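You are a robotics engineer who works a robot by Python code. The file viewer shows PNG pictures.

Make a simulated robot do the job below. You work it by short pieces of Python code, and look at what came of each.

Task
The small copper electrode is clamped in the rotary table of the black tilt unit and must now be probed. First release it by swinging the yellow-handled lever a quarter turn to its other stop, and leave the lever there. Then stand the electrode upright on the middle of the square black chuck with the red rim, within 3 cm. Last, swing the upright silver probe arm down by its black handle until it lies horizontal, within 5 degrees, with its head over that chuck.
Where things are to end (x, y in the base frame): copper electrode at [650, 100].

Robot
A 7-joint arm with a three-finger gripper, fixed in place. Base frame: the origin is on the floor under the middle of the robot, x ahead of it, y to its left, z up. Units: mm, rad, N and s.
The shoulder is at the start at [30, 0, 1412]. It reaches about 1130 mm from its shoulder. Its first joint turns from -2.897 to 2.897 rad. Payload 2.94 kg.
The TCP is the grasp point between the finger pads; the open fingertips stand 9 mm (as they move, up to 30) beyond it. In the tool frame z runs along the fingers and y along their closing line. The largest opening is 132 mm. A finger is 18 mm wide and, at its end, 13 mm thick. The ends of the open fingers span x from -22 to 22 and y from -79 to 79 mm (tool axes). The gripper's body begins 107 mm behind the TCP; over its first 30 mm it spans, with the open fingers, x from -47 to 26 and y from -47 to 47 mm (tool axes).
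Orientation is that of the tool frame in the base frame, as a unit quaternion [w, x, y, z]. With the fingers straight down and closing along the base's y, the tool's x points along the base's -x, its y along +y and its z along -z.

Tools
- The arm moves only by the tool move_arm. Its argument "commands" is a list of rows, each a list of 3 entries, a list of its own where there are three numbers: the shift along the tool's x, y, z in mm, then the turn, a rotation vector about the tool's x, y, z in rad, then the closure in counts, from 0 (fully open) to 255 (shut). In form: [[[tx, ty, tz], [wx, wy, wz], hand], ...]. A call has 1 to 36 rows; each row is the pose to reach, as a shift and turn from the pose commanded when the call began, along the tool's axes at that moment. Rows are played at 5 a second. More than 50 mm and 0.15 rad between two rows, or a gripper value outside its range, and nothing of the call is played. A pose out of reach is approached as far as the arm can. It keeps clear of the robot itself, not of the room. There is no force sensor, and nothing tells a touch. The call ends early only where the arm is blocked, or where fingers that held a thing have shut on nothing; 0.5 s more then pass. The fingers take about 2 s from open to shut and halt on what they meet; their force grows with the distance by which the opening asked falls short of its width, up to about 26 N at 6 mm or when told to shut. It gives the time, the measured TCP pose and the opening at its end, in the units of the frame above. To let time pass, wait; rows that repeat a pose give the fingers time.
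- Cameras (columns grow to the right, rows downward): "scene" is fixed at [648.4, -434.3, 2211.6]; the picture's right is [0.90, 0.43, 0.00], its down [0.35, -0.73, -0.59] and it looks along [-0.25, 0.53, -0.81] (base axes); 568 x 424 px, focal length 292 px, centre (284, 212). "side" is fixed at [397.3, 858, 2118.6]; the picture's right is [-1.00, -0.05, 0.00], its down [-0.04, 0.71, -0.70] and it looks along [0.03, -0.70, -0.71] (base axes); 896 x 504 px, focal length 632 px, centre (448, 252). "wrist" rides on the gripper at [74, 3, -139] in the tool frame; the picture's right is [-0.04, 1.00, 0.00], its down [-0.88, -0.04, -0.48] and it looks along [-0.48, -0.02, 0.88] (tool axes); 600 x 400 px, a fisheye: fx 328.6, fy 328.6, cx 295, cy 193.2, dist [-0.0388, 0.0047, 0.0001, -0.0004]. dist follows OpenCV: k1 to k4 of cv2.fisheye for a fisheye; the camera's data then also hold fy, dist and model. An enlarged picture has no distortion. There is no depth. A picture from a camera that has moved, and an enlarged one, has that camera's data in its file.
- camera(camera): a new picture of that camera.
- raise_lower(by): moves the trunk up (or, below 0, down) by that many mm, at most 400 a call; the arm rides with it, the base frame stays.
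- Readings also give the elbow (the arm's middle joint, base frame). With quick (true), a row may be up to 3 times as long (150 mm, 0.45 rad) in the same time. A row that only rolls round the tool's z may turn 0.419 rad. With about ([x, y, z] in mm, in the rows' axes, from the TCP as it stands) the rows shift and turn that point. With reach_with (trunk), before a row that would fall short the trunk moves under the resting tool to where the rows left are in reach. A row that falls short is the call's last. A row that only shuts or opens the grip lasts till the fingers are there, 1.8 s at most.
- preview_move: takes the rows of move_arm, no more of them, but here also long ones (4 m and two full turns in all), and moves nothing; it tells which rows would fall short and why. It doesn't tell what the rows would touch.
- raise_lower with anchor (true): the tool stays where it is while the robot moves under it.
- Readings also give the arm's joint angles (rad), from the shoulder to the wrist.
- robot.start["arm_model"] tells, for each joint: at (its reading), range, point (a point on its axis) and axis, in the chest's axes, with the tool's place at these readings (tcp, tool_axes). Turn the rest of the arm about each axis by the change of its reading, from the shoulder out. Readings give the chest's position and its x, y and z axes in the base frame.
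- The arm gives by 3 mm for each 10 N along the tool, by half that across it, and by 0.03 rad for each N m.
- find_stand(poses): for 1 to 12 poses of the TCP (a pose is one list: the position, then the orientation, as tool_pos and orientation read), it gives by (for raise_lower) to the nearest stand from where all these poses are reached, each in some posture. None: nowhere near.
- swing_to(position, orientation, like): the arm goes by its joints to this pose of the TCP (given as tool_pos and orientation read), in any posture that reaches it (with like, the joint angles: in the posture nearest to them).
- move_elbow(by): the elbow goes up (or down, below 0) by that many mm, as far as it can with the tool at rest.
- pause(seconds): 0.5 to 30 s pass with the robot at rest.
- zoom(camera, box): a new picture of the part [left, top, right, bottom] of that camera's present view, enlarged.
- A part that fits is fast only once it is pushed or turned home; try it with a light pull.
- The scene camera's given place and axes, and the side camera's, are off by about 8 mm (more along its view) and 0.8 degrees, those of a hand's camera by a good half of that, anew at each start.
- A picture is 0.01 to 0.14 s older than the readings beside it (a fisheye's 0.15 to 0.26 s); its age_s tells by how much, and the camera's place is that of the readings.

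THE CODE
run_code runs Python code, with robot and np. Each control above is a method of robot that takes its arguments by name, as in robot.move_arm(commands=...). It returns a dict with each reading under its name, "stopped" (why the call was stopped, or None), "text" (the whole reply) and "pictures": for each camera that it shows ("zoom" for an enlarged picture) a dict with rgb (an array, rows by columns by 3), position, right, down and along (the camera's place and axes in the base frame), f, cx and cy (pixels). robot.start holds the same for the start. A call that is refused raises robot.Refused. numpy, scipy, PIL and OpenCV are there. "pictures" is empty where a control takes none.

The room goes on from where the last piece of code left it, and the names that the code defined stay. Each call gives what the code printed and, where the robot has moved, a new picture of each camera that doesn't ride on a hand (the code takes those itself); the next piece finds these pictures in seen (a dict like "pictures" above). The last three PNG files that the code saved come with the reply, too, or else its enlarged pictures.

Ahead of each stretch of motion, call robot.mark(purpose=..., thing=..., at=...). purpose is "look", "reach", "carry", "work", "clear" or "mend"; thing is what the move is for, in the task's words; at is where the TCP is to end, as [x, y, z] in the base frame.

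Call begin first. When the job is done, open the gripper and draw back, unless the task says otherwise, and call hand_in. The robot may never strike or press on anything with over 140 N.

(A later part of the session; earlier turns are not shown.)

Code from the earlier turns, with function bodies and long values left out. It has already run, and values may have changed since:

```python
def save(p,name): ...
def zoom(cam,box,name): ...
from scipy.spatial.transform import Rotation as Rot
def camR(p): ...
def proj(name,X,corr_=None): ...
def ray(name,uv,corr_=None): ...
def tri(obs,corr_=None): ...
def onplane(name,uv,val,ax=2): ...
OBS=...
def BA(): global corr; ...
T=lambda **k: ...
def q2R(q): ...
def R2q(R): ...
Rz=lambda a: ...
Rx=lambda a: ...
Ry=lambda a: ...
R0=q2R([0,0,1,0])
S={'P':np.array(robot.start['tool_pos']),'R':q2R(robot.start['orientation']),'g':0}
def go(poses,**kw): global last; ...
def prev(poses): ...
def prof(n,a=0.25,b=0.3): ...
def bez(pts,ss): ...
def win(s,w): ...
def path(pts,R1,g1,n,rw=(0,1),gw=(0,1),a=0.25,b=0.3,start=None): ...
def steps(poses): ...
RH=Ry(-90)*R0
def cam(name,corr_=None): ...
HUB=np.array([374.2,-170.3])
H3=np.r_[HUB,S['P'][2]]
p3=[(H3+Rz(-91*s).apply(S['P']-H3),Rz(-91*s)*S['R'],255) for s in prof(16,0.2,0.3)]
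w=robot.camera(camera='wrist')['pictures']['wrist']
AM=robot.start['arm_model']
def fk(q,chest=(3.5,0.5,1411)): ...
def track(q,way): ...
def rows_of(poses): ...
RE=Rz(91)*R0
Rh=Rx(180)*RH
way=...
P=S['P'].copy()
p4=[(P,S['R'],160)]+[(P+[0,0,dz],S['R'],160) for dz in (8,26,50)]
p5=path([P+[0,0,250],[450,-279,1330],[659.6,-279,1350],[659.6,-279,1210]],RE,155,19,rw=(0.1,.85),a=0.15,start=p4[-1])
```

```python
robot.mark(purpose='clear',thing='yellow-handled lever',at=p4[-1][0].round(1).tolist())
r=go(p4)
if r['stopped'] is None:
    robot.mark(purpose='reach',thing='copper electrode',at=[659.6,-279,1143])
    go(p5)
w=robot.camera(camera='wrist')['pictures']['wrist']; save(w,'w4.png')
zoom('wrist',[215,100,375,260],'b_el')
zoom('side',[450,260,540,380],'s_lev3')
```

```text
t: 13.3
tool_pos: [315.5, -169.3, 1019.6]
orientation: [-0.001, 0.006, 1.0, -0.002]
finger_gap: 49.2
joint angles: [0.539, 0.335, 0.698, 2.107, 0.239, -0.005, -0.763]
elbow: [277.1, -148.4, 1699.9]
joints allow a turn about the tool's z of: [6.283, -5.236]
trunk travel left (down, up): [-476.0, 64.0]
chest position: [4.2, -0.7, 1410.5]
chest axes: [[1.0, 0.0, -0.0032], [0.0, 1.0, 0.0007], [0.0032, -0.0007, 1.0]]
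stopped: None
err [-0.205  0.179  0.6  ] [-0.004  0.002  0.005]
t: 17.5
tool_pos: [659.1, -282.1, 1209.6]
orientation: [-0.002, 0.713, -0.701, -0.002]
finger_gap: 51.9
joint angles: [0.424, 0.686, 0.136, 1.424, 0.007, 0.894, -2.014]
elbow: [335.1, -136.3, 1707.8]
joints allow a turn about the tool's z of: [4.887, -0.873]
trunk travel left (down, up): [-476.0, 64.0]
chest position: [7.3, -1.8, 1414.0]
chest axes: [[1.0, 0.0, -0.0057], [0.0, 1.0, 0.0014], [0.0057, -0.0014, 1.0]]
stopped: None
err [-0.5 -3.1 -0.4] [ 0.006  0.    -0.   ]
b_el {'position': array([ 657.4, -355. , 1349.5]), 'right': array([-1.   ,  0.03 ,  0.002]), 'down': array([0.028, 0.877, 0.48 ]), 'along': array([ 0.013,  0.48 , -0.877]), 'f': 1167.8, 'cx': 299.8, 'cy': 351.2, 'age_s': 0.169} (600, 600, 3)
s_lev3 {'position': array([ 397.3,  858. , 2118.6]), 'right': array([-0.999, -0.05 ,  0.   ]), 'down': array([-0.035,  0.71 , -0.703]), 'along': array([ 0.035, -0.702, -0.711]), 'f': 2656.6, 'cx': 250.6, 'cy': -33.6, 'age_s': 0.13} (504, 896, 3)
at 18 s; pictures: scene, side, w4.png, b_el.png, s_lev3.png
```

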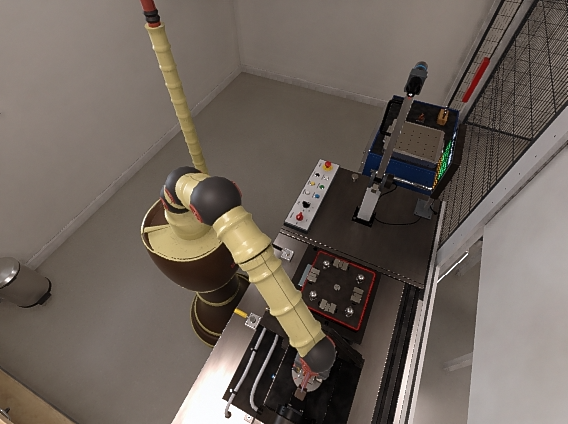

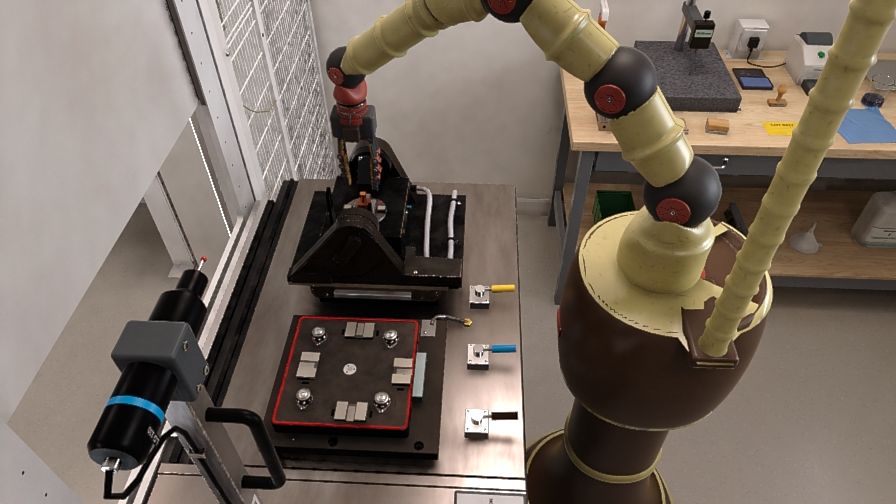

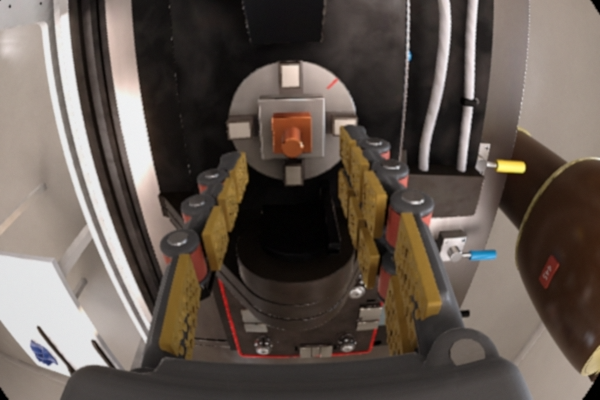

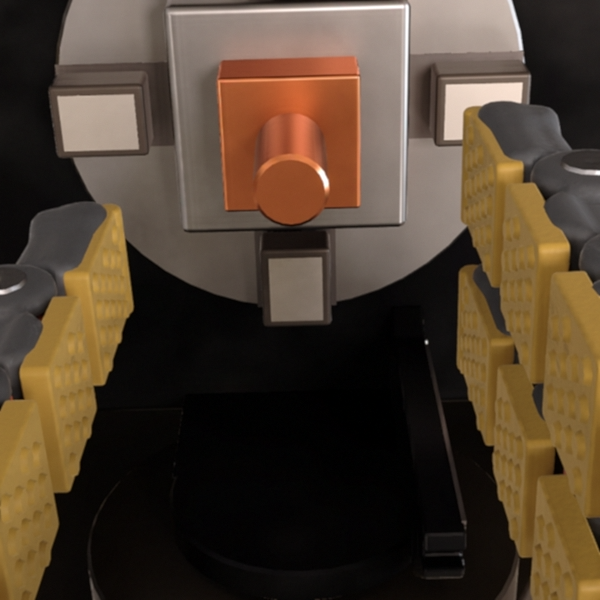

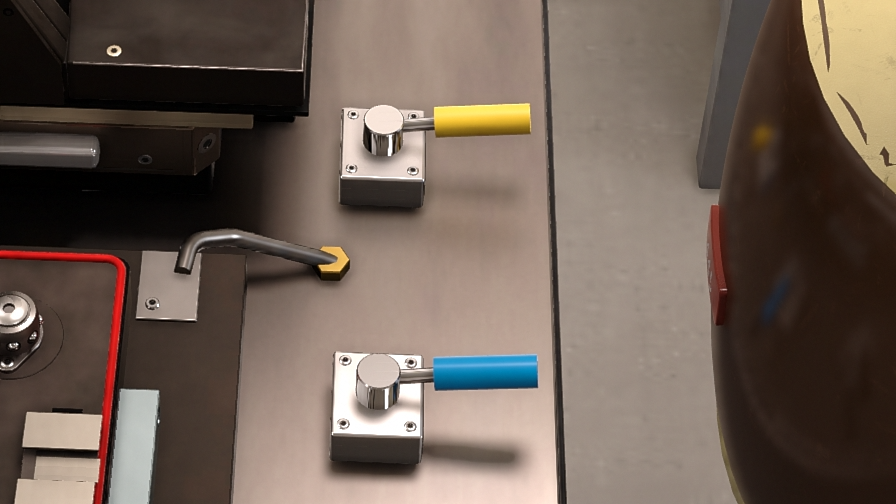

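```python
OBS['eltop']={'s_el2':(428,136),'c_el2':(304,178),'b_el':(292,191)}
OBS['b+-']=dict(s_el2=(388,177),c_el2=(327,268),b_el=(218,78))
OBS['b--']=dict(s_el2=(503,180),c_el2=(234,222),b_el=(360,76))
OBS['b++']=dict(s_el2=(373,252),c_el2=(363,164),b_el=(225,211))
OBS['b-+']=dict(c_el2=(273,118),b_el=(361,207))
for k in ('eltop','b+-','b--','b++'):
    o=dict(OBS[k]);uv=o.pop('b_el');print(k,proj('b_el',tri(o)[0]),uv)
BA()
T(s_el2=(557,199),c_el2=(183,246),b_el=(410,2))
T(s_el2=(356,194),c_el2=(343,330),b_el=(167,7))
zoom('side',[330,160,400,225],'s_g5')
```

```text
eltop [293.671 189.631] (292, 191)
b+- [217.903  76.851] (218, 78)
b-- [359.683  68.789] (360, 76)
b++ [229.38  210.801] (225, 211)
cost 9.972100293872156 {'s': array([ 1.379, -0.433, -4.497, -0.003, -0.003, -0.001]), 'c': array([ 0.757, -1.148,  1.531, -0.003,  0.   ,  0.006]), 'w': array([ 0.692, -1.308, -0.215, -0.007,  0.002,  0.   ])}
hub [ 374.069 -170.362  948.571] [0.121 0.345 0.181 0.262]
sc+- [ 392.075 -191.141  928.276] [0.135 0.373 0.391 0.293]
sc-- [ 355.938 -191.291  928.26 ] [0.021 0.153 0.136 0.106]
sc++ [ 391.94  -149.103  928.459] [0.108 0.225 0.052 0.18 ]
sc-+ [ 355.933 -148.966  928.466] [0.042 0.264 0.073 0.209]
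chuck [649.102 100.292 979.107] [0.194 0.015 0.139 0.298]
st+- [ 729.012   20.049 1003.531] [0.322 0.409 0.282]
st-- [ 568.48    19.853 1005.042] [0.267 0.197 0.213]
st++ [ 728.937  180.597 1004.127] [0.218 0.351 0.273]
st-+ [ 567.814  180.852 1005.847] [0.863 1.306 1.006]
eltop [ 659.553 -278.526 1149.596] [0.103 0.124 0.043]
boxscrew [ 527.23  -143.107 1029.383] [0.776 0.353 0.088 0.666]
bluehub [373.83    8.994 947.516] [0.329 0.35  0.178]
blackhub [373.796 180.075 949.096] [0.091 0.256 0.194]
bluebtn [ 555.074 -333.303 1062.574] [0.069 0.147 0.119]
platescrew [498.878 -28.015 949.929] [0.219 0.223 0.405]
redin [ 631.323 -306.868 1095.952] [0.198 0.113 0.188]
puck [517.995 816.665 929.045] [0.912 0.912]
estop [347.903 813.954 961.175] [0.59 0.59]
pbase-- [606.201 533.789 917.767] [0.109 0.109]
pbase-+ [605.402 610.268 920.935] [0.255 0.255]
ruby [ 649.911  457.505 1689.382] [0.162 0.162]
headscrew [ 622.464  569.098 1706.458] [0.118 0.118]
b+- [ 673.757 -292.518 1124.348] [0.105 0.085 0.185]
b-- [ 646.099 -292.672 1124.614] [0.091 0.525 0.484]
b++ [ 673.457 -264.82  1124.733] [0.273 0.23  0.434]
b-+ [ 645.949 -264.711 1124.214] [0.116 0.116]
[('s_el2', (557, 199)), ('c_el2', (183, 246)), ('b_el', (410, 2))] [ 635.469 -302.833 1110.282] [0.174 0.16  0.318]
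[('s_el2', (356, 194)), ('c_el2', (343, 330)), ('b_el', (167, 7))] [ 684.217 -302.848 1109.635] [0.541 0.438 0.377]
s_g5 {'position': array([ 397.3,  858. , 2118.6]), 'right': array([-0.999, -0.05 ,  0.   ]), 'down': array([-0.035,  0.71 , -0.703]), 'along': array([ 0.035, -0.702, -0.711]), 'f': 4904.6, 'cx': 1091.6, 'cy': 713.4, 'age_s': 0.13} (504, 896, 3)
at 18 s; pictures: s_g5.png
```

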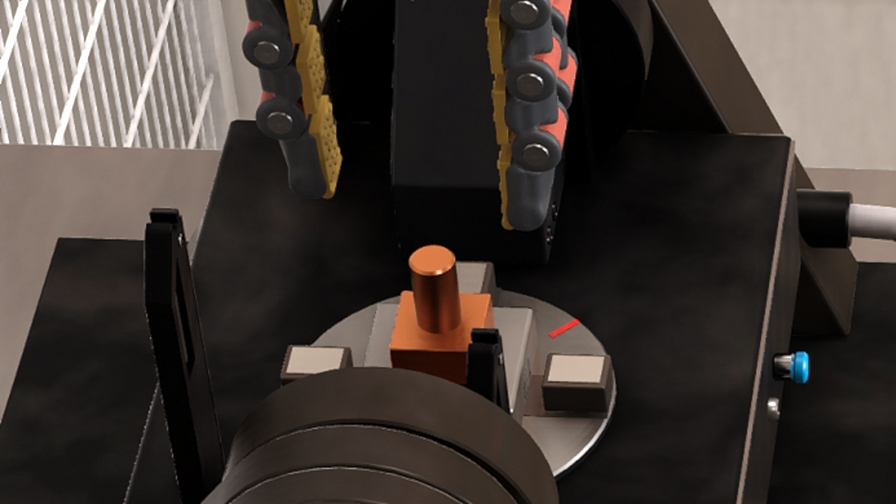

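```python
tp=np.array(last['tool_pos'])
e1=onplane('s_g5',(331,198),tp[1]+9,1)-tp; e2=onplane('s_g5',(508,230),tp[1]+22,1)-tp
print(e1,e2)
RE=Rz(90)*R0
G=np.array([660.1,-276.2,1143.3])
assert -33<e1[2]<-26
robot.mark(purpose='reach',thing='copper electrode',at=[659.8,-278.7,1143])
p6=path([G+[0,0,30],G],RE,165,7,a=0.2,b=0.5)
p6+=[(G,RE,255)]
steps(p6); go(p6)
w=robot.camera(camera='wrist')['pictures']['wrist']; save(w,'w5.png')
zoom('wrist',[215,110,375,270],'d_el')
zoom('side',[330,160,400,225],'s_g6')
```

```text
[ 27.896   9.    -32.352] [-27.627  22.    -31.67 ]
n 8 max step 14.676121425569951 0.0038358884659215726
t: 20.1
tool_pos: [660.2, -279.2, 1144.3]
orientation: [0.001, -0.706, 0.708, -0.001]
finger_gap: 28.2
joint angles: [0.417, 0.752, 0.183, 1.414, 0.003, 0.784, -1.986]
elbow: [357.2, -146.0, 1679.4]
joints allow a turn about the tool's z of: [4.887, -0.873]
trunk travel left (down, up): [-476.0, 64.0]
chest position: [7.1, -2.0, 1414.0]
chest axes: [[1.0, -0.0001, -0.0055], [0.0001, 1.0, 0.0015], [0.0055, -0.0015, 1.0]]
stopped: None
err [ 0.1 -3.   1. ] [-0.    -0.003 -0.003]
d_el {'position': array([ 655.5, -351.3, 1283.8]), 'right': array([-0.999,  0.047, -0.002]), 'down': array([0.04 , 0.878, 0.477]), 'along': array([ 0.024,  0.476, -0.879]), 'f': 1176.0, 'cx': 299.8, 'cy': 312.4, 'age_s': 0.194} (600, 600, 3)
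s_g6 {'position': array([ 397.3,  858. , 2118.6]), 'right': array([-0.999, -0.05 ,  0.   ]), 'down': array([-0.035,  0.71 , -0.703]), 'along': array([ 0.035, -0.702, -0.711]), 'f': 4904.6, 'cx': 1091.6, 'cy': 713.4, 'age_s': 0.122} (504, 896, 3)
at 20 s; pictures: scene, side, w5.png, d_el.png, s_g6.png
```

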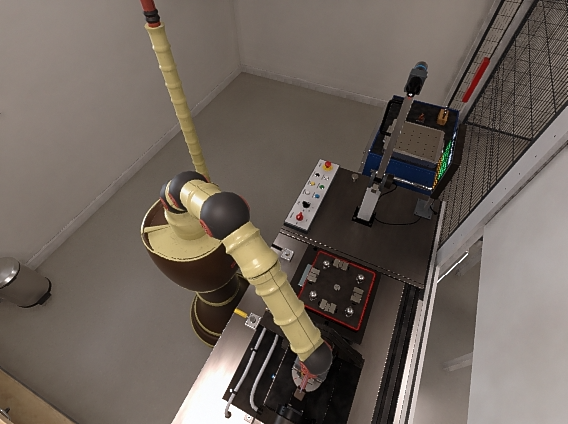

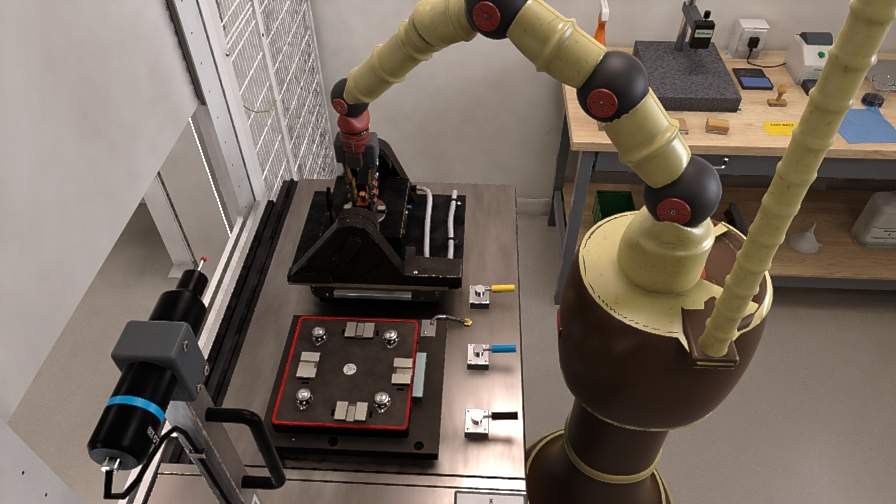

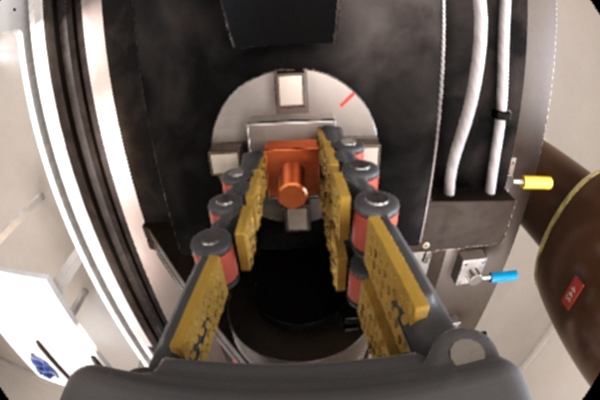

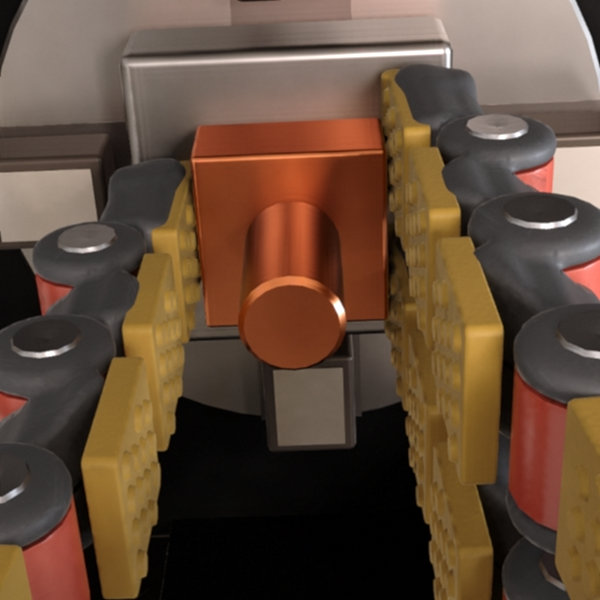

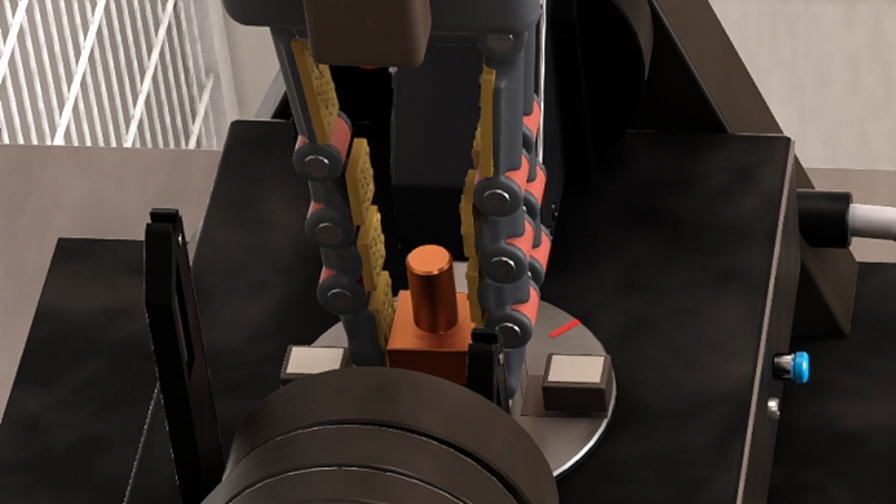

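```python
print('hub top',onplane('s_el',(410,312),-165,1))
P=S['P'].copy()
p7=path([P+[0,0,170],P+[0,-10,260],[650,100,1370],[650,100,1230],[650,100,1046]],RE,255,26,a=0.25,b=0.35)
for q in p7: print(q[0])
steps(p7)
ok=all(q[0][2]>1270 for q in p7 if -255<q[0][1]<-90); print(ok)
if ok:
    robot.mark(purpose='carry',thing='copper electrode',at=[650,100,1028])
    go(p7)
    w=robot.camera(camera='wrist')['pictures']['wrist']; save(w,'w6.png')
    zoom('wrist',[215,110,375,270],'e_el')
    zoom('side',[315,320,385,390],'s_g7')
```

```text
hub top [ 648.36  -165.    1185.351]
[ 660.1   -276.201 1145.273]
[ 660.1   -276.207 1152.521]
[ 660.098 -276.193 1166.518]
[ 660.084 -275.87  1187.886]
[ 660.026 -274.1   1216.346]
[ 659.841 -267.898 1250.343]
[ 659.395 -252.181 1285.233]
[ 658.644 -224.946 1312.579]
[ 657.694 -189.937 1329.012]
[ 656.668 -151.814 1335.93 ]
[ 655.631 -113.04  1335.474]
[ 654.613  -74.807 1328.936]
[ 653.635  -37.943 1316.866]
[ 652.72    -3.334 1299.357]
[ 651.896   27.865 1276.329]
[ 651.202   54.23  1247.906]
[ 650.671   74.443 1214.84 ]
[ 650.325   87.606 1180.07 ]
[ 650.137   94.785 1147.121]
[ 650.049   98.14  1117.969]
[ 650.014   99.463 1093.644]
[ 650.003   99.884 1074.566]
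[ 650.      99.984 1060.743]
[ 650.      99.999 1051.851]
[ 650.     100.    1047.253]
[ 650.  100. 1046.]
n 26 max step 38.80188575336624 0.0
True
t: 26.3
tool_pos: [650.5, 99.8, 1047.6]
orientation: [-0.001, -0.705, 0.709, 0.0]
finger_gap: 28.2
joint angles: [-0.159, 0.73, 0.354, 1.499, 0.003, 0.552, -1.412]
elbow: [390.6, 55.5, 1646.8]
joints allow a turn about the tool's z of: [4.363, -1.571]
trunk travel left (down, up): [-476.0, 64.0]
chest position: [9.4, 2.9, 1413.0]
chest axes: [[1.0, 0.0, -0.0064], [0.0, 1.0, -0.0019], [0.0064, 0.0019, 1.0]]
stopped: None
err [ 0.5 -0.2  1.6] [-0.001  0.001 -0.006]
e_el {'position': array([ 647.1,   26.9, 1186.6]), 'right': array([-0.999,  0.047, -0.001]), 'down': array([0.041, 0.879, 0.476]), 'along': array([ 0.023,  0.475, -0.88 ]), 'f': 1176.0, 'cx': 299.8, 'cy': 312.4, 'age_s': 0.193} (600, 600, 3)
s_g7 {'position': array([ 397.3,  858. , 2118.6]), 'right': array([-0.999, -0.05 ,  0.   ]), 'down': array([-0.035,  0.71 , -0.703]), 'along': array([ 0.035, -0.702, -0.711]), 'f': 4554.2, 'cx': 1153.6, 'cy': -489.6, 'age_s': 0.12} (504, 896, 3)
at 26 s; pictures: scene, side, w6.png, e_el.png, s_g7.png
```

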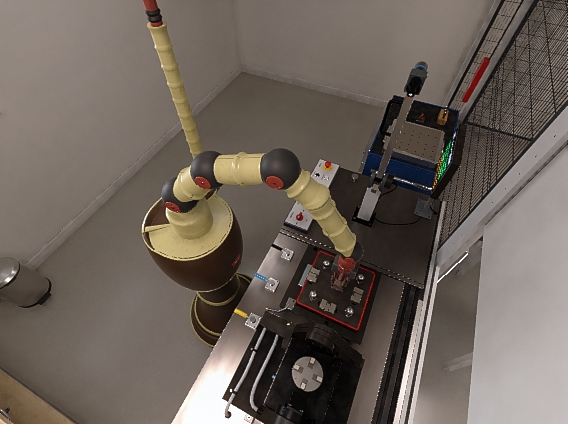

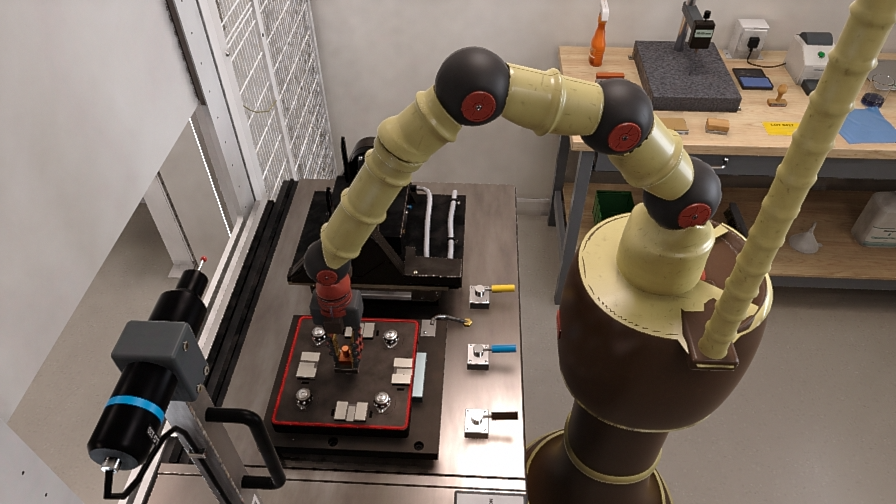

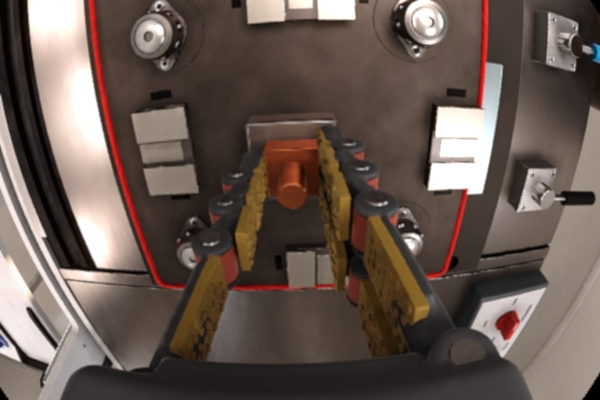

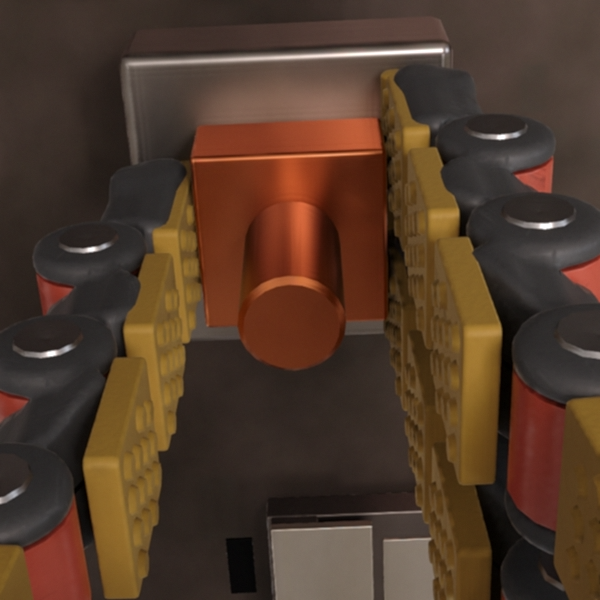

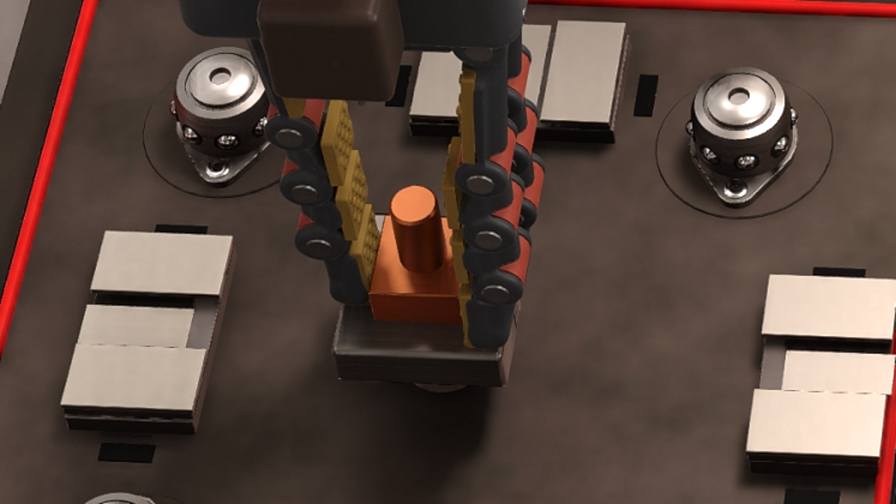

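```python
top,_=tri(dict(s_g7=(414,205),e_el=(293,323))); print('top',top,_)
bot=onplane('s_g7',(420,382),top[1]+25,1); print('bottom edge',bot, 'disc edge',onplane('s_g7',(440,391),979.2))
gap=top[2]-(1149.6-1095.5)-979.1; print('gap',gap, bot[2]-979.1)
assert 15<gap<23
G=S['P']+[-0.3,0,-gap-0.8]
p8=path([G],RE,255,5,a=0.2,b=0.7)
go(p8)
zoom('wrist',[215,110,375,270],'f_el')
zoom('side',[315,320,385,390],'s_g8')
```

```text
top [ 650.216  100.354 1053.057] [0.271 0.271]
bottom edge [ 650.177  125.354 1000.76 ] disc edge [648.637 114.028 979.2  ]
gap 19.856528447242567 21.659718395644063
t: 28.1
tool_pos: [649.8, 99.2, 1026.4]
orientation: [-0.001, -0.705, 0.709, 0.0]
finger_gap: 28.2
joint angles: [-0.157, 0.763, 0.365, 1.482, 0.003, 0.525, -1.414]
elbow: [400.1, 56.5, 1632.9]
joints allow a turn about the tool's z of: [4.363, -1.571]
trunk travel left (down, up): [-478.0, 62.0]
chest position: [9.4, 2.9, 1413.0]
chest axes: [[1.0, 0.0, -0.0064], [0.0, 1.0, -0.002], [0.0064, 0.002, 1.0]]
stopped: None
err [ 0.1   -0.8    1.057] [-0.001  0.001 -0.006]
f_el {'position': array([ 645.9,   25.4, 1165.3]), 'right': array([-0.999,  0.045, -0.001]), 'down': array([0.039, 0.878, 0.478]), 'along': array([ 0.022,  0.477, -0.878]), 'f': 1176.0, 'cx': 299.8, 'cy': 312.4, 'age_s': 0.17} (600, 600, 3)
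s_g8 {'position': array([ 397.3,  858. , 2118.6]), 'right': array([-0.999, -0.05 ,  0.   ]), 'down': array([-0.035,  0.71 , -0.703]), 'along': array([ 0.035, -0.702, -0.711]), 'f': 4554.2, 'cx': 1153.6, 'cy': -489.6, 'age_s': 0.131} (504, 896, 3)
at 28 s; pictures: scene, side, f_el.png, s_g8.png
```

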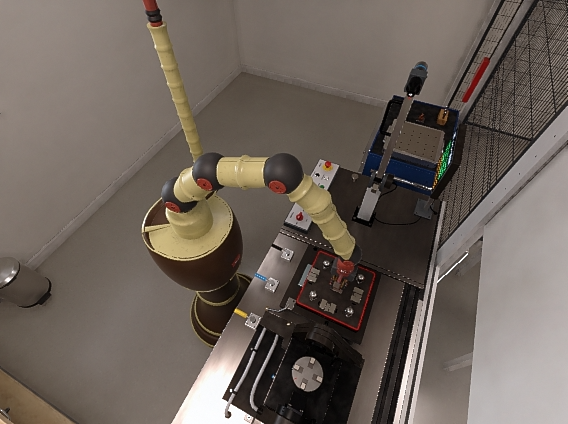

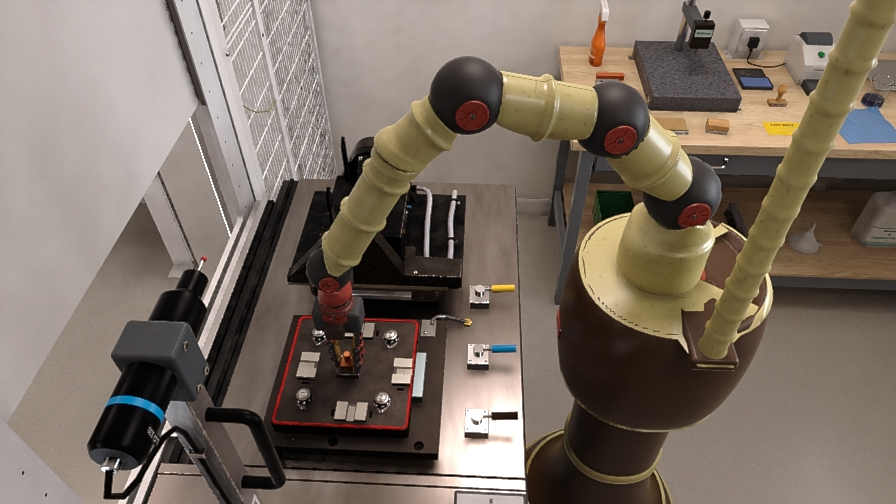

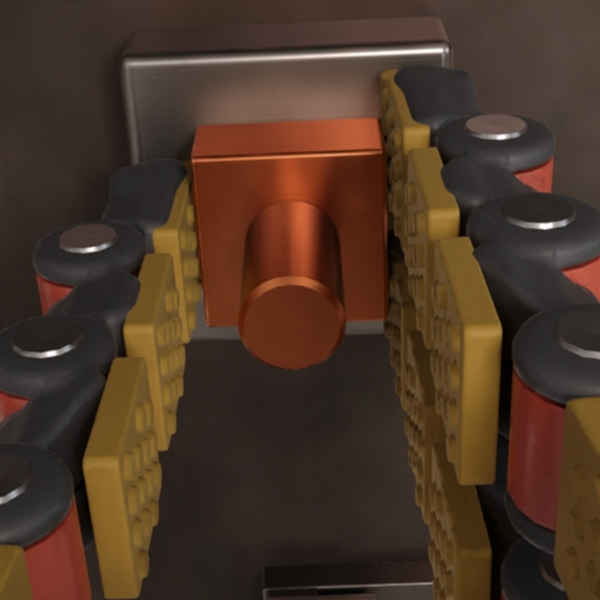

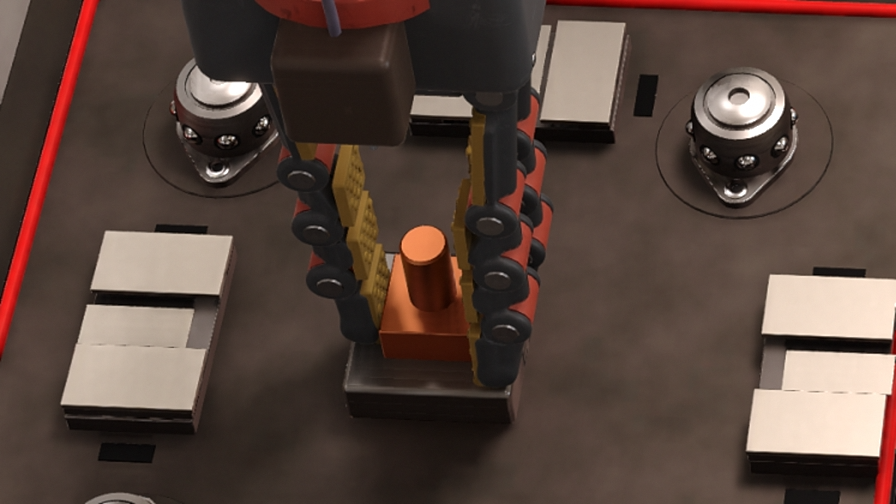

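```python
top,_=tri(dict(s_g8=(424,245),f_el=(293,323))); print('top',top,_, onplane('s_g8',(430,419),top[1]+25,1))
T(c_h=(228,86),s_h=(490,99))
T(c_h=(174,268),s_h=(619,407),w_pr=(415,388))
T(s_h=(435,401),w_hand=(271,229))
T(c_hinge=(117,128),w_hinge=(291,292))
P=S['P'].copy()
p9=[(P,S['R'],150)]+[(P+[0,0,dz],S['R'],150) for dz in (8,28,56)]
p10=path([P+[0,0,200],[510,420,1490],[480,570,1528],[530,570,1528]],Rh,130,27,rw=(0.04,.92),a=0.15,start=p9[-1])
steps(p9+p10); prev(p9+p10)
for q in p10: print(q[0],q[1].apply([0,0,1]))
HG=np.array([0,572,1216.])
G=np.array([578,570,1528.])
prev(p9[-1:]+p10[::2]+[(G,Rh,130)]+[(HG+Rx(a).apply(G-HG),Rx(a)*Rh,255) for a in range(10,91,10)]+[([480,260,1214],Rx(90)*Rh,130)])
```

```text
top [ 649.433   99.213 1031.983] [0.266 0.266] [649.864 124.213 979.801]
[('c_h', (228, 86)), ('s_h', (490, 99))] [ 590.935  569.344 1599.546] [0.435 0.435]
[('c_h', (174, 268)), ('s_h', (619, 407)), ('w_pr', (415, 388))] [ 593.382  568.742 1458.766] [0.533 0.997 0.492]
[('s_h', (435, 401)), ('w_hand', (271, 229))] [ 633.855  570.776 1460.004] [1.447 1.447]
[('c_hinge', (117, 128)), ('w_hinge', (291, 292))] [ 614.392  573.627 1215.54 ] [0.197 0.197]
n 31 max step 33.256346813199144 0.11373928002569786
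every row is in reach
[ 649.677  100.053 1084.374] [ 0.  0. -1.]
[ 649.215  101.117 1095.818] [ 0.  0. -1.]
[ 647.109  105.997 1116.649] [ 0.016 -0.016 -1.   ]
[ 642.417  116.987 1144.212] [ 0.078 -0.073 -0.994]
[ 635.839  132.598 1172.81 ] [ 0.15 -0.13 -0.98]
[ 628.399  150.509 1199.817] [ 0.224 -0.181 -0.958]
[ 620.416  170.008 1225.543] [ 0.299 -0.226 -0.927]
[ 612.079  190.695 1250.209] [ 0.375 -0.264 -0.889]
[ 603.506  212.324 1273.97 ] [ 0.45  -0.293 -0.843]
[ 594.782  234.739 1296.935] [ 0.524 -0.315 -0.791]
[ 585.975  257.834 1319.185] [ 0.595 -0.329 -0.733]
[ 577.141  281.537 1340.774] [ 0.663 -0.333 -0.67 ]
[ 568.332  305.801 1361.742] [ 0.727 -0.329 -0.603]
[ 559.603  330.596 1382.113] [ 0.785 -0.317 -0.532]
[ 551.014  355.909 1401.899] [ 0.838 -0.296 -0.458]
[ 542.638  381.739 1421.098] [ 0.884 -0.267 -0.383]
[ 534.574  408.104 1439.695] [ 0.923 -0.231 -0.307]
[ 526.962  435.036 1457.658] [ 0.955 -0.187 -0.232]
[ 520.027  462.585 1474.919] [ 0.978 -0.136 -0.158]
[ 514.41   489.504 1490.626] [ 0.993 -0.082 -0.089]
[ 510.805  514.124 1503.863] [ 0.999 -0.03  -0.031]
[ 509.72   535.464 1514.298] [1. 0. 0.]
[ 511.697  552.619 1521.782] [1. 0. 0.]
[ 517.189  564.299 1526.204] [1. 0. 0.]
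[ 524.301  569.145 1527.762] [1. 0. 0.]
[ 528.773  569.965 1527.991] [1. 0. 0.]
[ 530.  570. 1528.] [1. 0. 0.]
every row is in reach
at 28 s; pictures: scene, side
```

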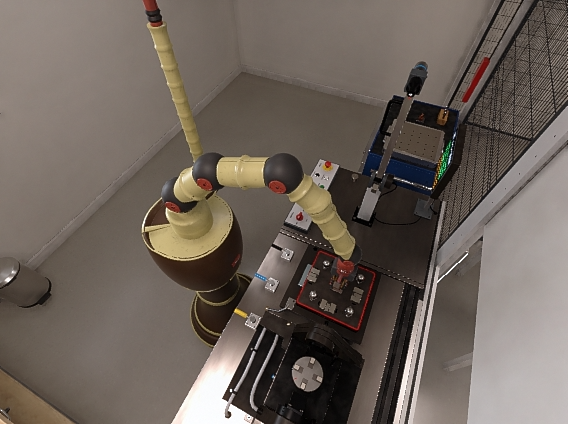

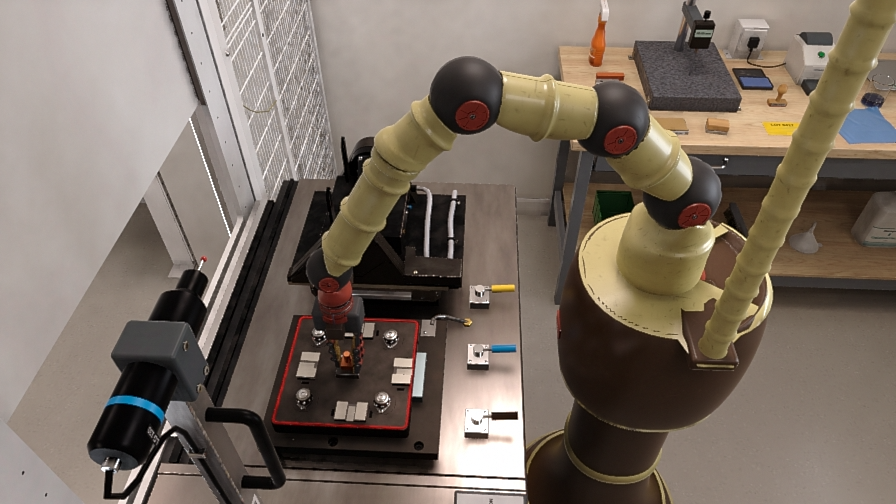

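```python
p10=path([P+[0,0,200],[520,420,1490],[505,570,1528],[535,570,1528]],Rh,130,23,rw=(0.04,.95),a=0.15,start=p9[-1])
steps(p9+p10)
robot.mark(purpose='clear',thing='copper electrode',at=p9[-1][0].round(1).tolist())
r=go(p9)
if r['stopped'] is None:
    robot.mark(purpose='reach',thing='black handle of the probe arm',at=[578,570,1528])
    go(p10)
w=robot.camera(camera='wrist')['pictures']['wrist']; save(w,'w7.png')
zoom('wrist',[170,0,420,360],'g_h')
zoom('scene',[340,70,440,200],'c_h2')
```

```text
n 27 max step 38.563343996190525 0.1291182653325647
t: 30.1
tool_pos: [650.5, 100.0, 1081.8]
orientation: [-0.001, -0.705, 0.709, 0.0]
finger_gap: 54.7
joint angles: [-0.157, 0.675, 0.344, 1.518, 0.0, 0.599, -1.41]
elbow: [376.6, 53.3, 1669.5]
joints allow a turn about the tool's z of: [4.363, -1.571]
trunk travel left (down, up): [-478.0, 62.0]
chest position: [7.7, 2.5, 1412.6]
chest axes: [[1.0, 0.0, -0.0056], [0.0, 1.0, -0.0017], [0.0056, 0.0017, 1.0]]
stopped: None
err [0.8   0.    0.457] [-0.001  0.001 -0.006]
t: 35.1
tool_pos: [534.7, 568.6, 1528.3]
orientation: [0.0, 0.708, -0.001, 0.707]
finger_gap: 64.1
joint angles: [-1.178, 0.356, 0.387, 1.504, -1.824, 1.271, -0.848]
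elbow: [126.8, 238.7, 1761.5]
joints allow a turn about the tool's z of: [4.014, -2.094]
trunk travel left (down, up): [-478.0, 62.0]
chest position: [4.5, 7.2, 1413.8]
chest axes: [[1.0, 0.0, -0.0028], [0.0, 1.0, -0.0052], [0.0028, 0.0052, 1.0]]
stopped: None
err [-0.3 -1.4  0.3] [ 0.001  0.001 -0.001]
g_h {'position': array([ 397. ,  566.9, 1603.1]), 'right': array([-0.001, -0.999, -0.044]), 'down': array([-0.476,  0.039, -0.879]), 'along': array([ 0.879,  0.02 , -0.476]), 'f': 451.9, 'cx': 299.8, 'cy': 328.2, 'age_s': 0.182} (600, 600, 3)
c_h2 {'position': array([ 648.4, -434.3, 2211.6]), 'right': array([0.902, 0.432, 0.   ]), 'down': array([ 0.349, -0.73 , -0.587]), 'along': array([-0.253,  0.53 , -0.809]), 'f': 952.7, 'cx': -61.7, 'cy': 463.1, 'age_s': 0.131} (424, 568, 3)
at 35 s; pictures: scene, side, w7.png, g_h.png, c_h2.png
```

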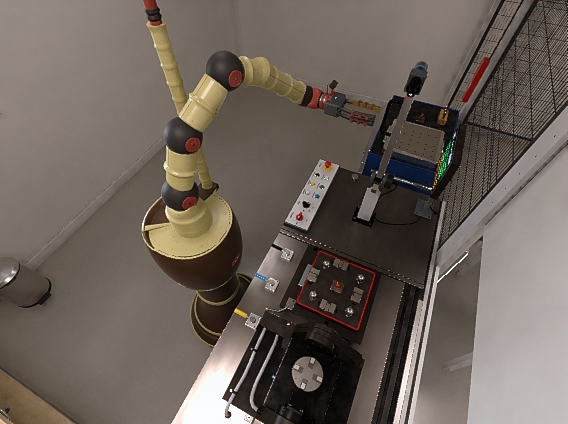

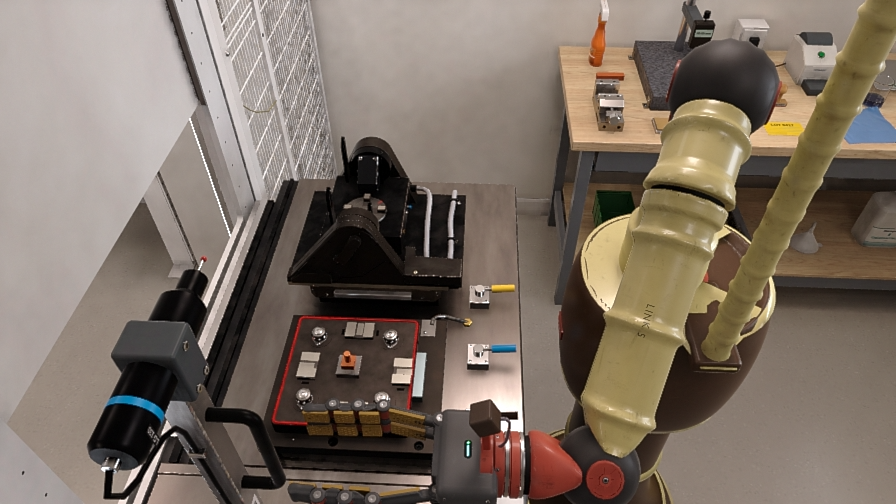

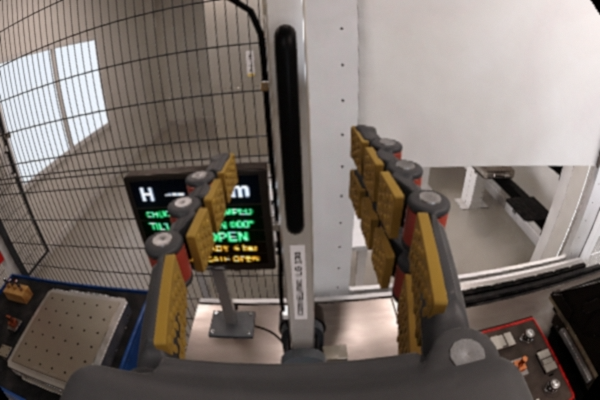

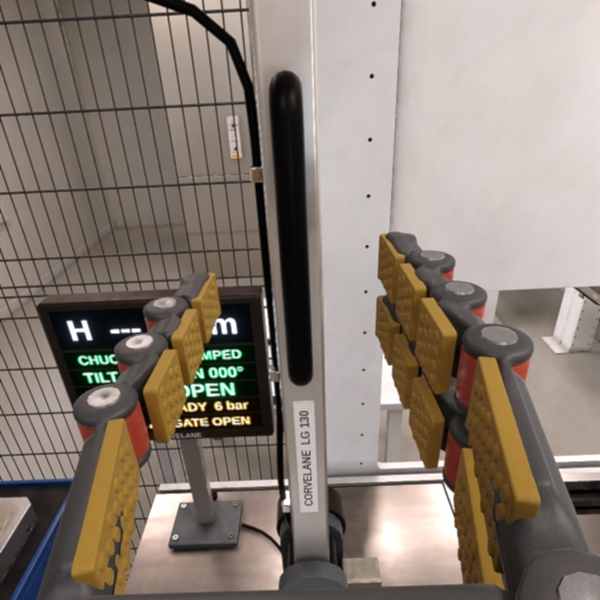

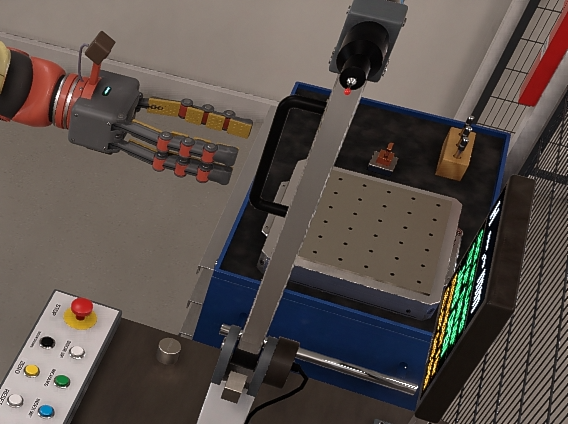

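```python
for uv in [(287,110),(292,220),(297,330)]: print(onplane('g_h',uv,592,0))
print('width',onplane('g_h',(271,110),592,0)-onplane('g_h',(303,110),592,0))
print('arm centre',onplane('g_h',(283,40),634,0),onplane('g_h',(306,460),634,0),onplane('g_h',(310,550),634,0))
print(proj('g_h',[614.4,573.6,1215.5]))
zoom('wrist',[265,300,355,375],'g_hinge')
print(proj('g_hinge',[614.4,573.6,1215.5]),proj('g_hinge',[617,573.6,1245.5]))
zoom('wrist',[115,160,285,280],'g_disp')
zoom('side',[315,330,385,400],'s_e9')
```

```text
[ 592.     571.005 1594.079]
[ 592.     571.278 1550.973]
[ 592.     571.624 1496.281]
width [ 0.    12.412  0.537]
arm centre [ 634.     572.237 1619.82 ] [ 634.     571.276 1366.871] [ 634.     571.655 1266.507]
[310.168 610.437]
g_hinge {'position': array([ 397. ,  566.9, 1603.1]), 'right': array([-0.001, -0.999, -0.044]), 'down': array([-0.476,  0.039, -0.879]), 'along': array([ 0.879,  0.02 , -0.476]), 'f': 1913.1, 'cx': 198.1, 'cy': -632.7, 'age_s': 0.182} (600, 600, 3)
[241.992 562.138] [236.658 457.989]
g_disp {'position': array([ 397. ,  566.9, 1603.1]), 'right': array([-0.001, -0.999, -0.044]), 'down': array([-0.476,  0.039, -0.879]), 'along': array([ 0.879,  0.02 , -0.476]), 'f': 986.0, 'cx': 629.8, 'cy': 204.7, 'age_s': 0.182} (600, 600, 3)
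s_e9 {'position': array([ 397.3,  858. , 2118.6]), 'right': array([-0.999, -0.05 ,  0.   ]), 'down': array([-0.035,  0.71 , -0.703]), 'along': array([ 0.035, -0.702, -0.711]), 'f': 4554.2, 'cx': 1153.6, 'cy': -561.6, 'age_s': 0.11} (504, 896, 3)
at 35 s; pictures: g_hinge.png, g_disp.png, s_e9.png
```

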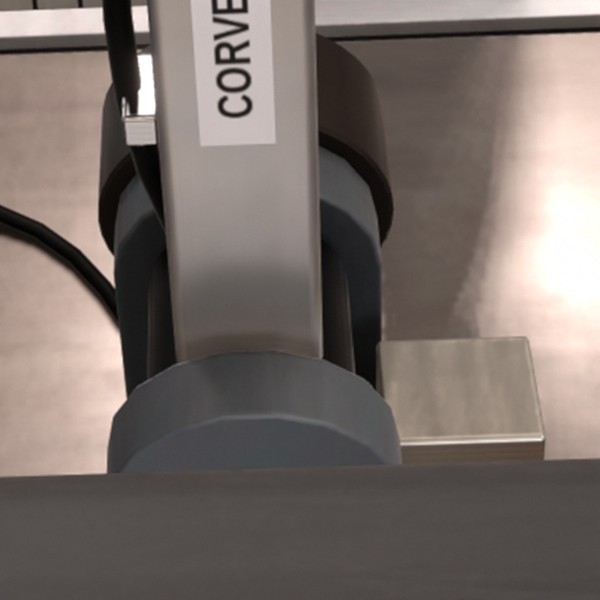

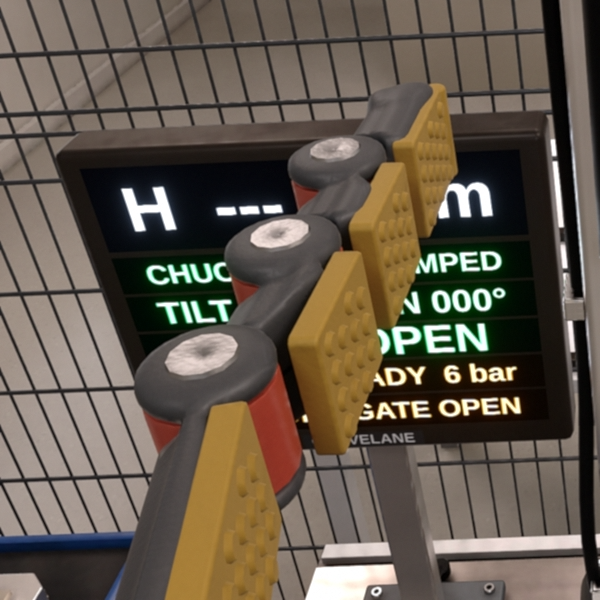

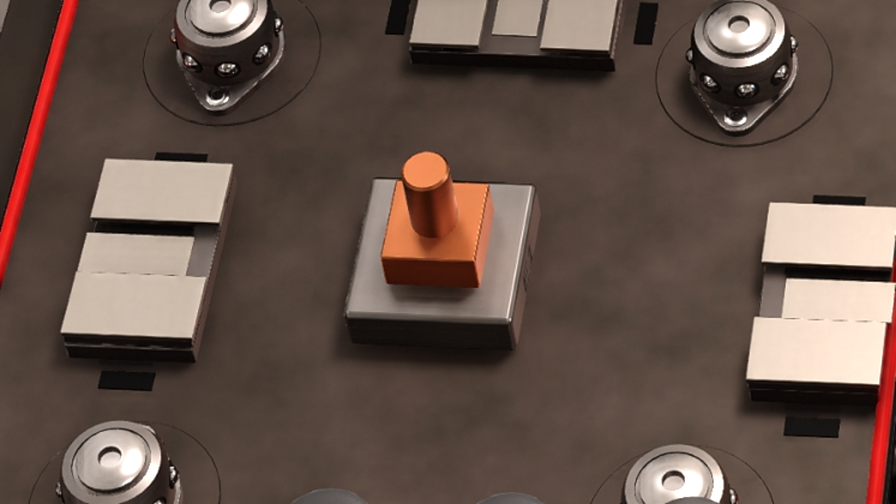

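```python
print(onplane('c_hinge',(117,128),571.4,1),onplane('w_hinge',(291,292),571.4,1))
G=np.array([578.3,572.4,1528.])
p11=path([G+[-20,0,0],G],Rh,165,5,a=0.25,b=0.5)+[(G,Rh,255)]
steps(p11); go(p11)
w=robot.camera(camera='wrist')['pictures']['wrist']; save(w,'w8.png')
zoom('side',[200,385,400,504],'s_h3')
zoom('scene',[350,85,420,145],'c_h3')
```

```text
[ 614.419  571.4   1217.474] [ 613.166  571.4   1218.445]
n 6 max step 13.652089381001874 4.600950418083488e-16
t: 37.5
tool_pos: [579.0, 569.5, 1528.7]
orientation: [0.002, 0.707, -0.002, 0.707]
finger_gap: 13.8
joint angles: [-1.117, 0.405, 0.372, 1.443, -1.857, 1.22, -0.864]
elbow: [150.2, 245.8, 1747.3]
joints allow a turn about the tool's z of: [4.014, -2.094]
trunk travel left (down, up): [-478.0, 62.0]
chest position: [4.4, 5.8, 1413.5]
chest axes: [[1.0, -0.0002, -0.0032], [0.0002, 1.0, -0.0044], [0.0032, 0.0044, 1.0]]
stopped: None
err [ 0.7 -2.9  0.7] [ 0.     0.    -0.006]
s_h3 {'position': array([ 397.3,  858. , 2118.6]), 'right': array([-0.999, -0.05 ,  0.   ]), 'down': array([-0.035,  0.71 , -0.703]), 'along': array([ 0.035, -0.702, -0.711]), 'f': 2679.0, 'cx': 1074.8, 'cy': -563.3, 'age_s': 0.136} (504, 896, 3)
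c_h3 {'position': array([ 648.4, -434.3, 2211.6]), 'right': array([0.902, 0.432, 0.   ]), 'down': array([ 0.349, -0.73 , -0.587]), 'along': array([-0.253,  0.53 , -0.809]), 'f': 2064.1, 'cx': -429.7, 'cy': 897.5, 'age_s': 0.124} (424, 568, 3)
at 38 s; pictures: scene, side, w8.png, s_h3.png, c_h3.png
```

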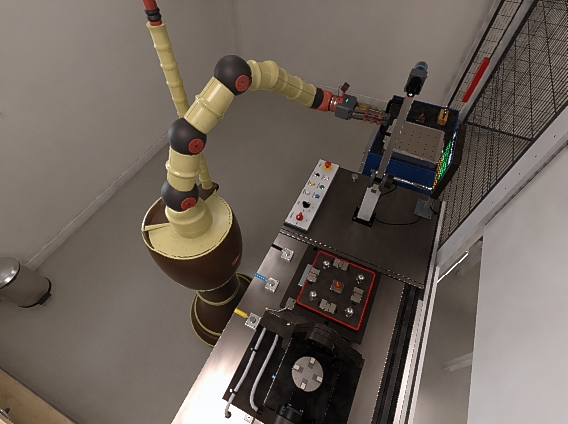

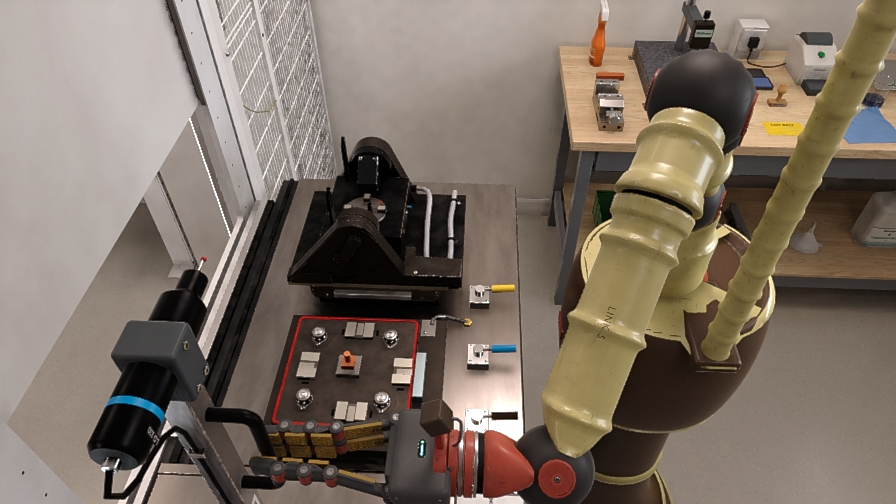

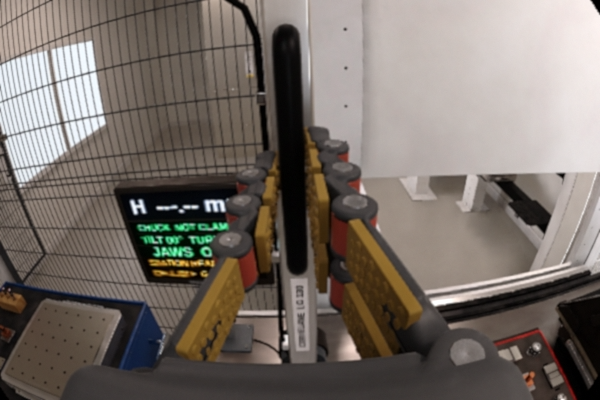

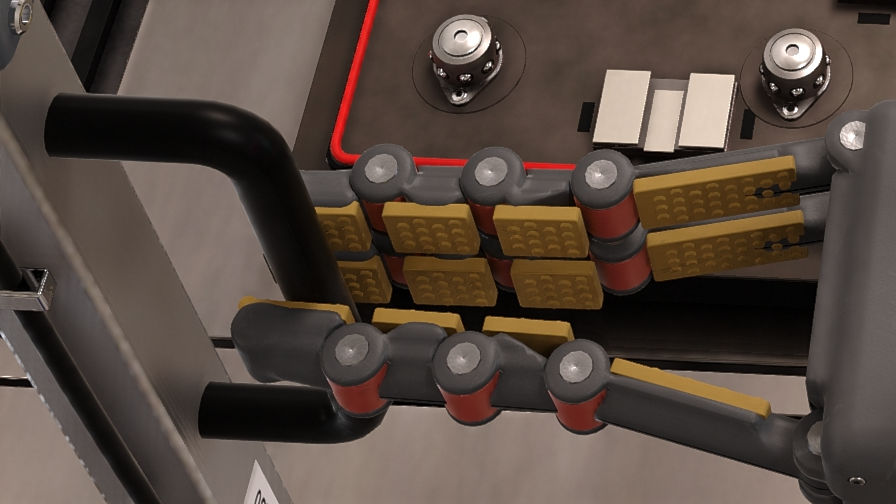

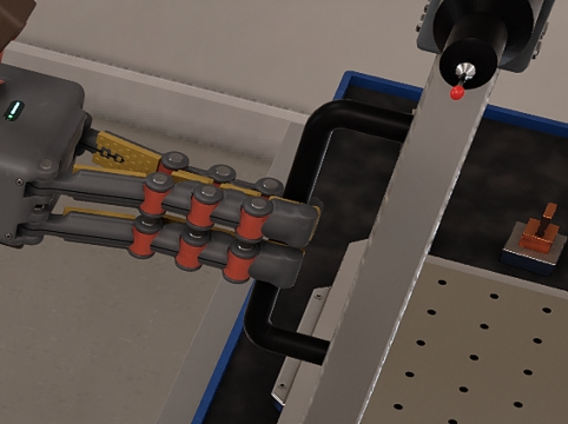

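```python
HG=np.array([0,571.0,1217.7]); A0=np.array([578.8,570.4,1528.5])
off0=S['P']-A0; off1=np.array([-0.5,0.5,-0.5])
p12=[(HG+Rx(90*s).apply(A0-HG)+off0*(1-s)+off1*s,Rx(90*s)*Rh,255) for s in prof(26,0.2,0.4)]
steps(p12); pr=prev(p12)
assert 'every row' in pr['text']
robot.mark(purpose='work',thing='probe arm',at=p12[-1][0].round(1).tolist())
go(p12)
w=robot.camera(camera='wrist')['pictures']['wrist']; save(w,'w9.png')
zoom('side',[200,220,480,504],'s_h4')
zoom('scene',[300,150,420,320],'c_h4')
```

```text
n 26 max step 26.893816338321727 0.08630749048323638
every row is in reach
t: 42.8
tool_pos: [578.3, 260.4, 1219.4]
orientation: [0.501, -0.499, 0.499, -0.5]
finger_gap: 13.8
joint angles: [-0.747, 0.318, 1.059, 1.67, -2.393, 1.51, 1.511]
elbow: [248.5, 203.9, 1629.1]
joints allow a turn about the tool's z of: [1.571, -4.538]
trunk travel left (down, up): [-478.0, 62.0]
chest position: [3.6, 6.3, 1413.5]
chest axes: [[1.0, 0.0, -0.0032], [0.0, 1.0, -0.0035], [0.0032, 0.0035, 1.0]]
stopped: None
err [ 0.  -0.3  2.8] [ 0.001 -0.003  0.001]
s_h4 {'position': array([ 397.3,  858. , 2118.6]), 'right': array([-0.999, -0.05 ,  0.   ]), 'down': array([-0.035,  0.71 , -0.703]), 'along': array([ 0.035, -0.702, -0.711]), 'f': 1122.5, 'cx': 639.7, 'cy': 56.8, 'age_s': 0.12} (504, 896, 3)
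c_h4 {'position': array([ 648.4, -434.3, 2211.6]), 'right': array([0.902, 0.432, 0.   ]), 'down': array([ 0.349, -0.73 , -0.587]), 'along': array([-0.253,  0.53 , -0.809]), 'f': 728.5, 'cx': 94.4, 'cy': 154.6, 'age_s': 0.108} (424, 568, 3)
at 43 s; pictures: scene, side, w9.png, s_h4.png, c_h4.png
```

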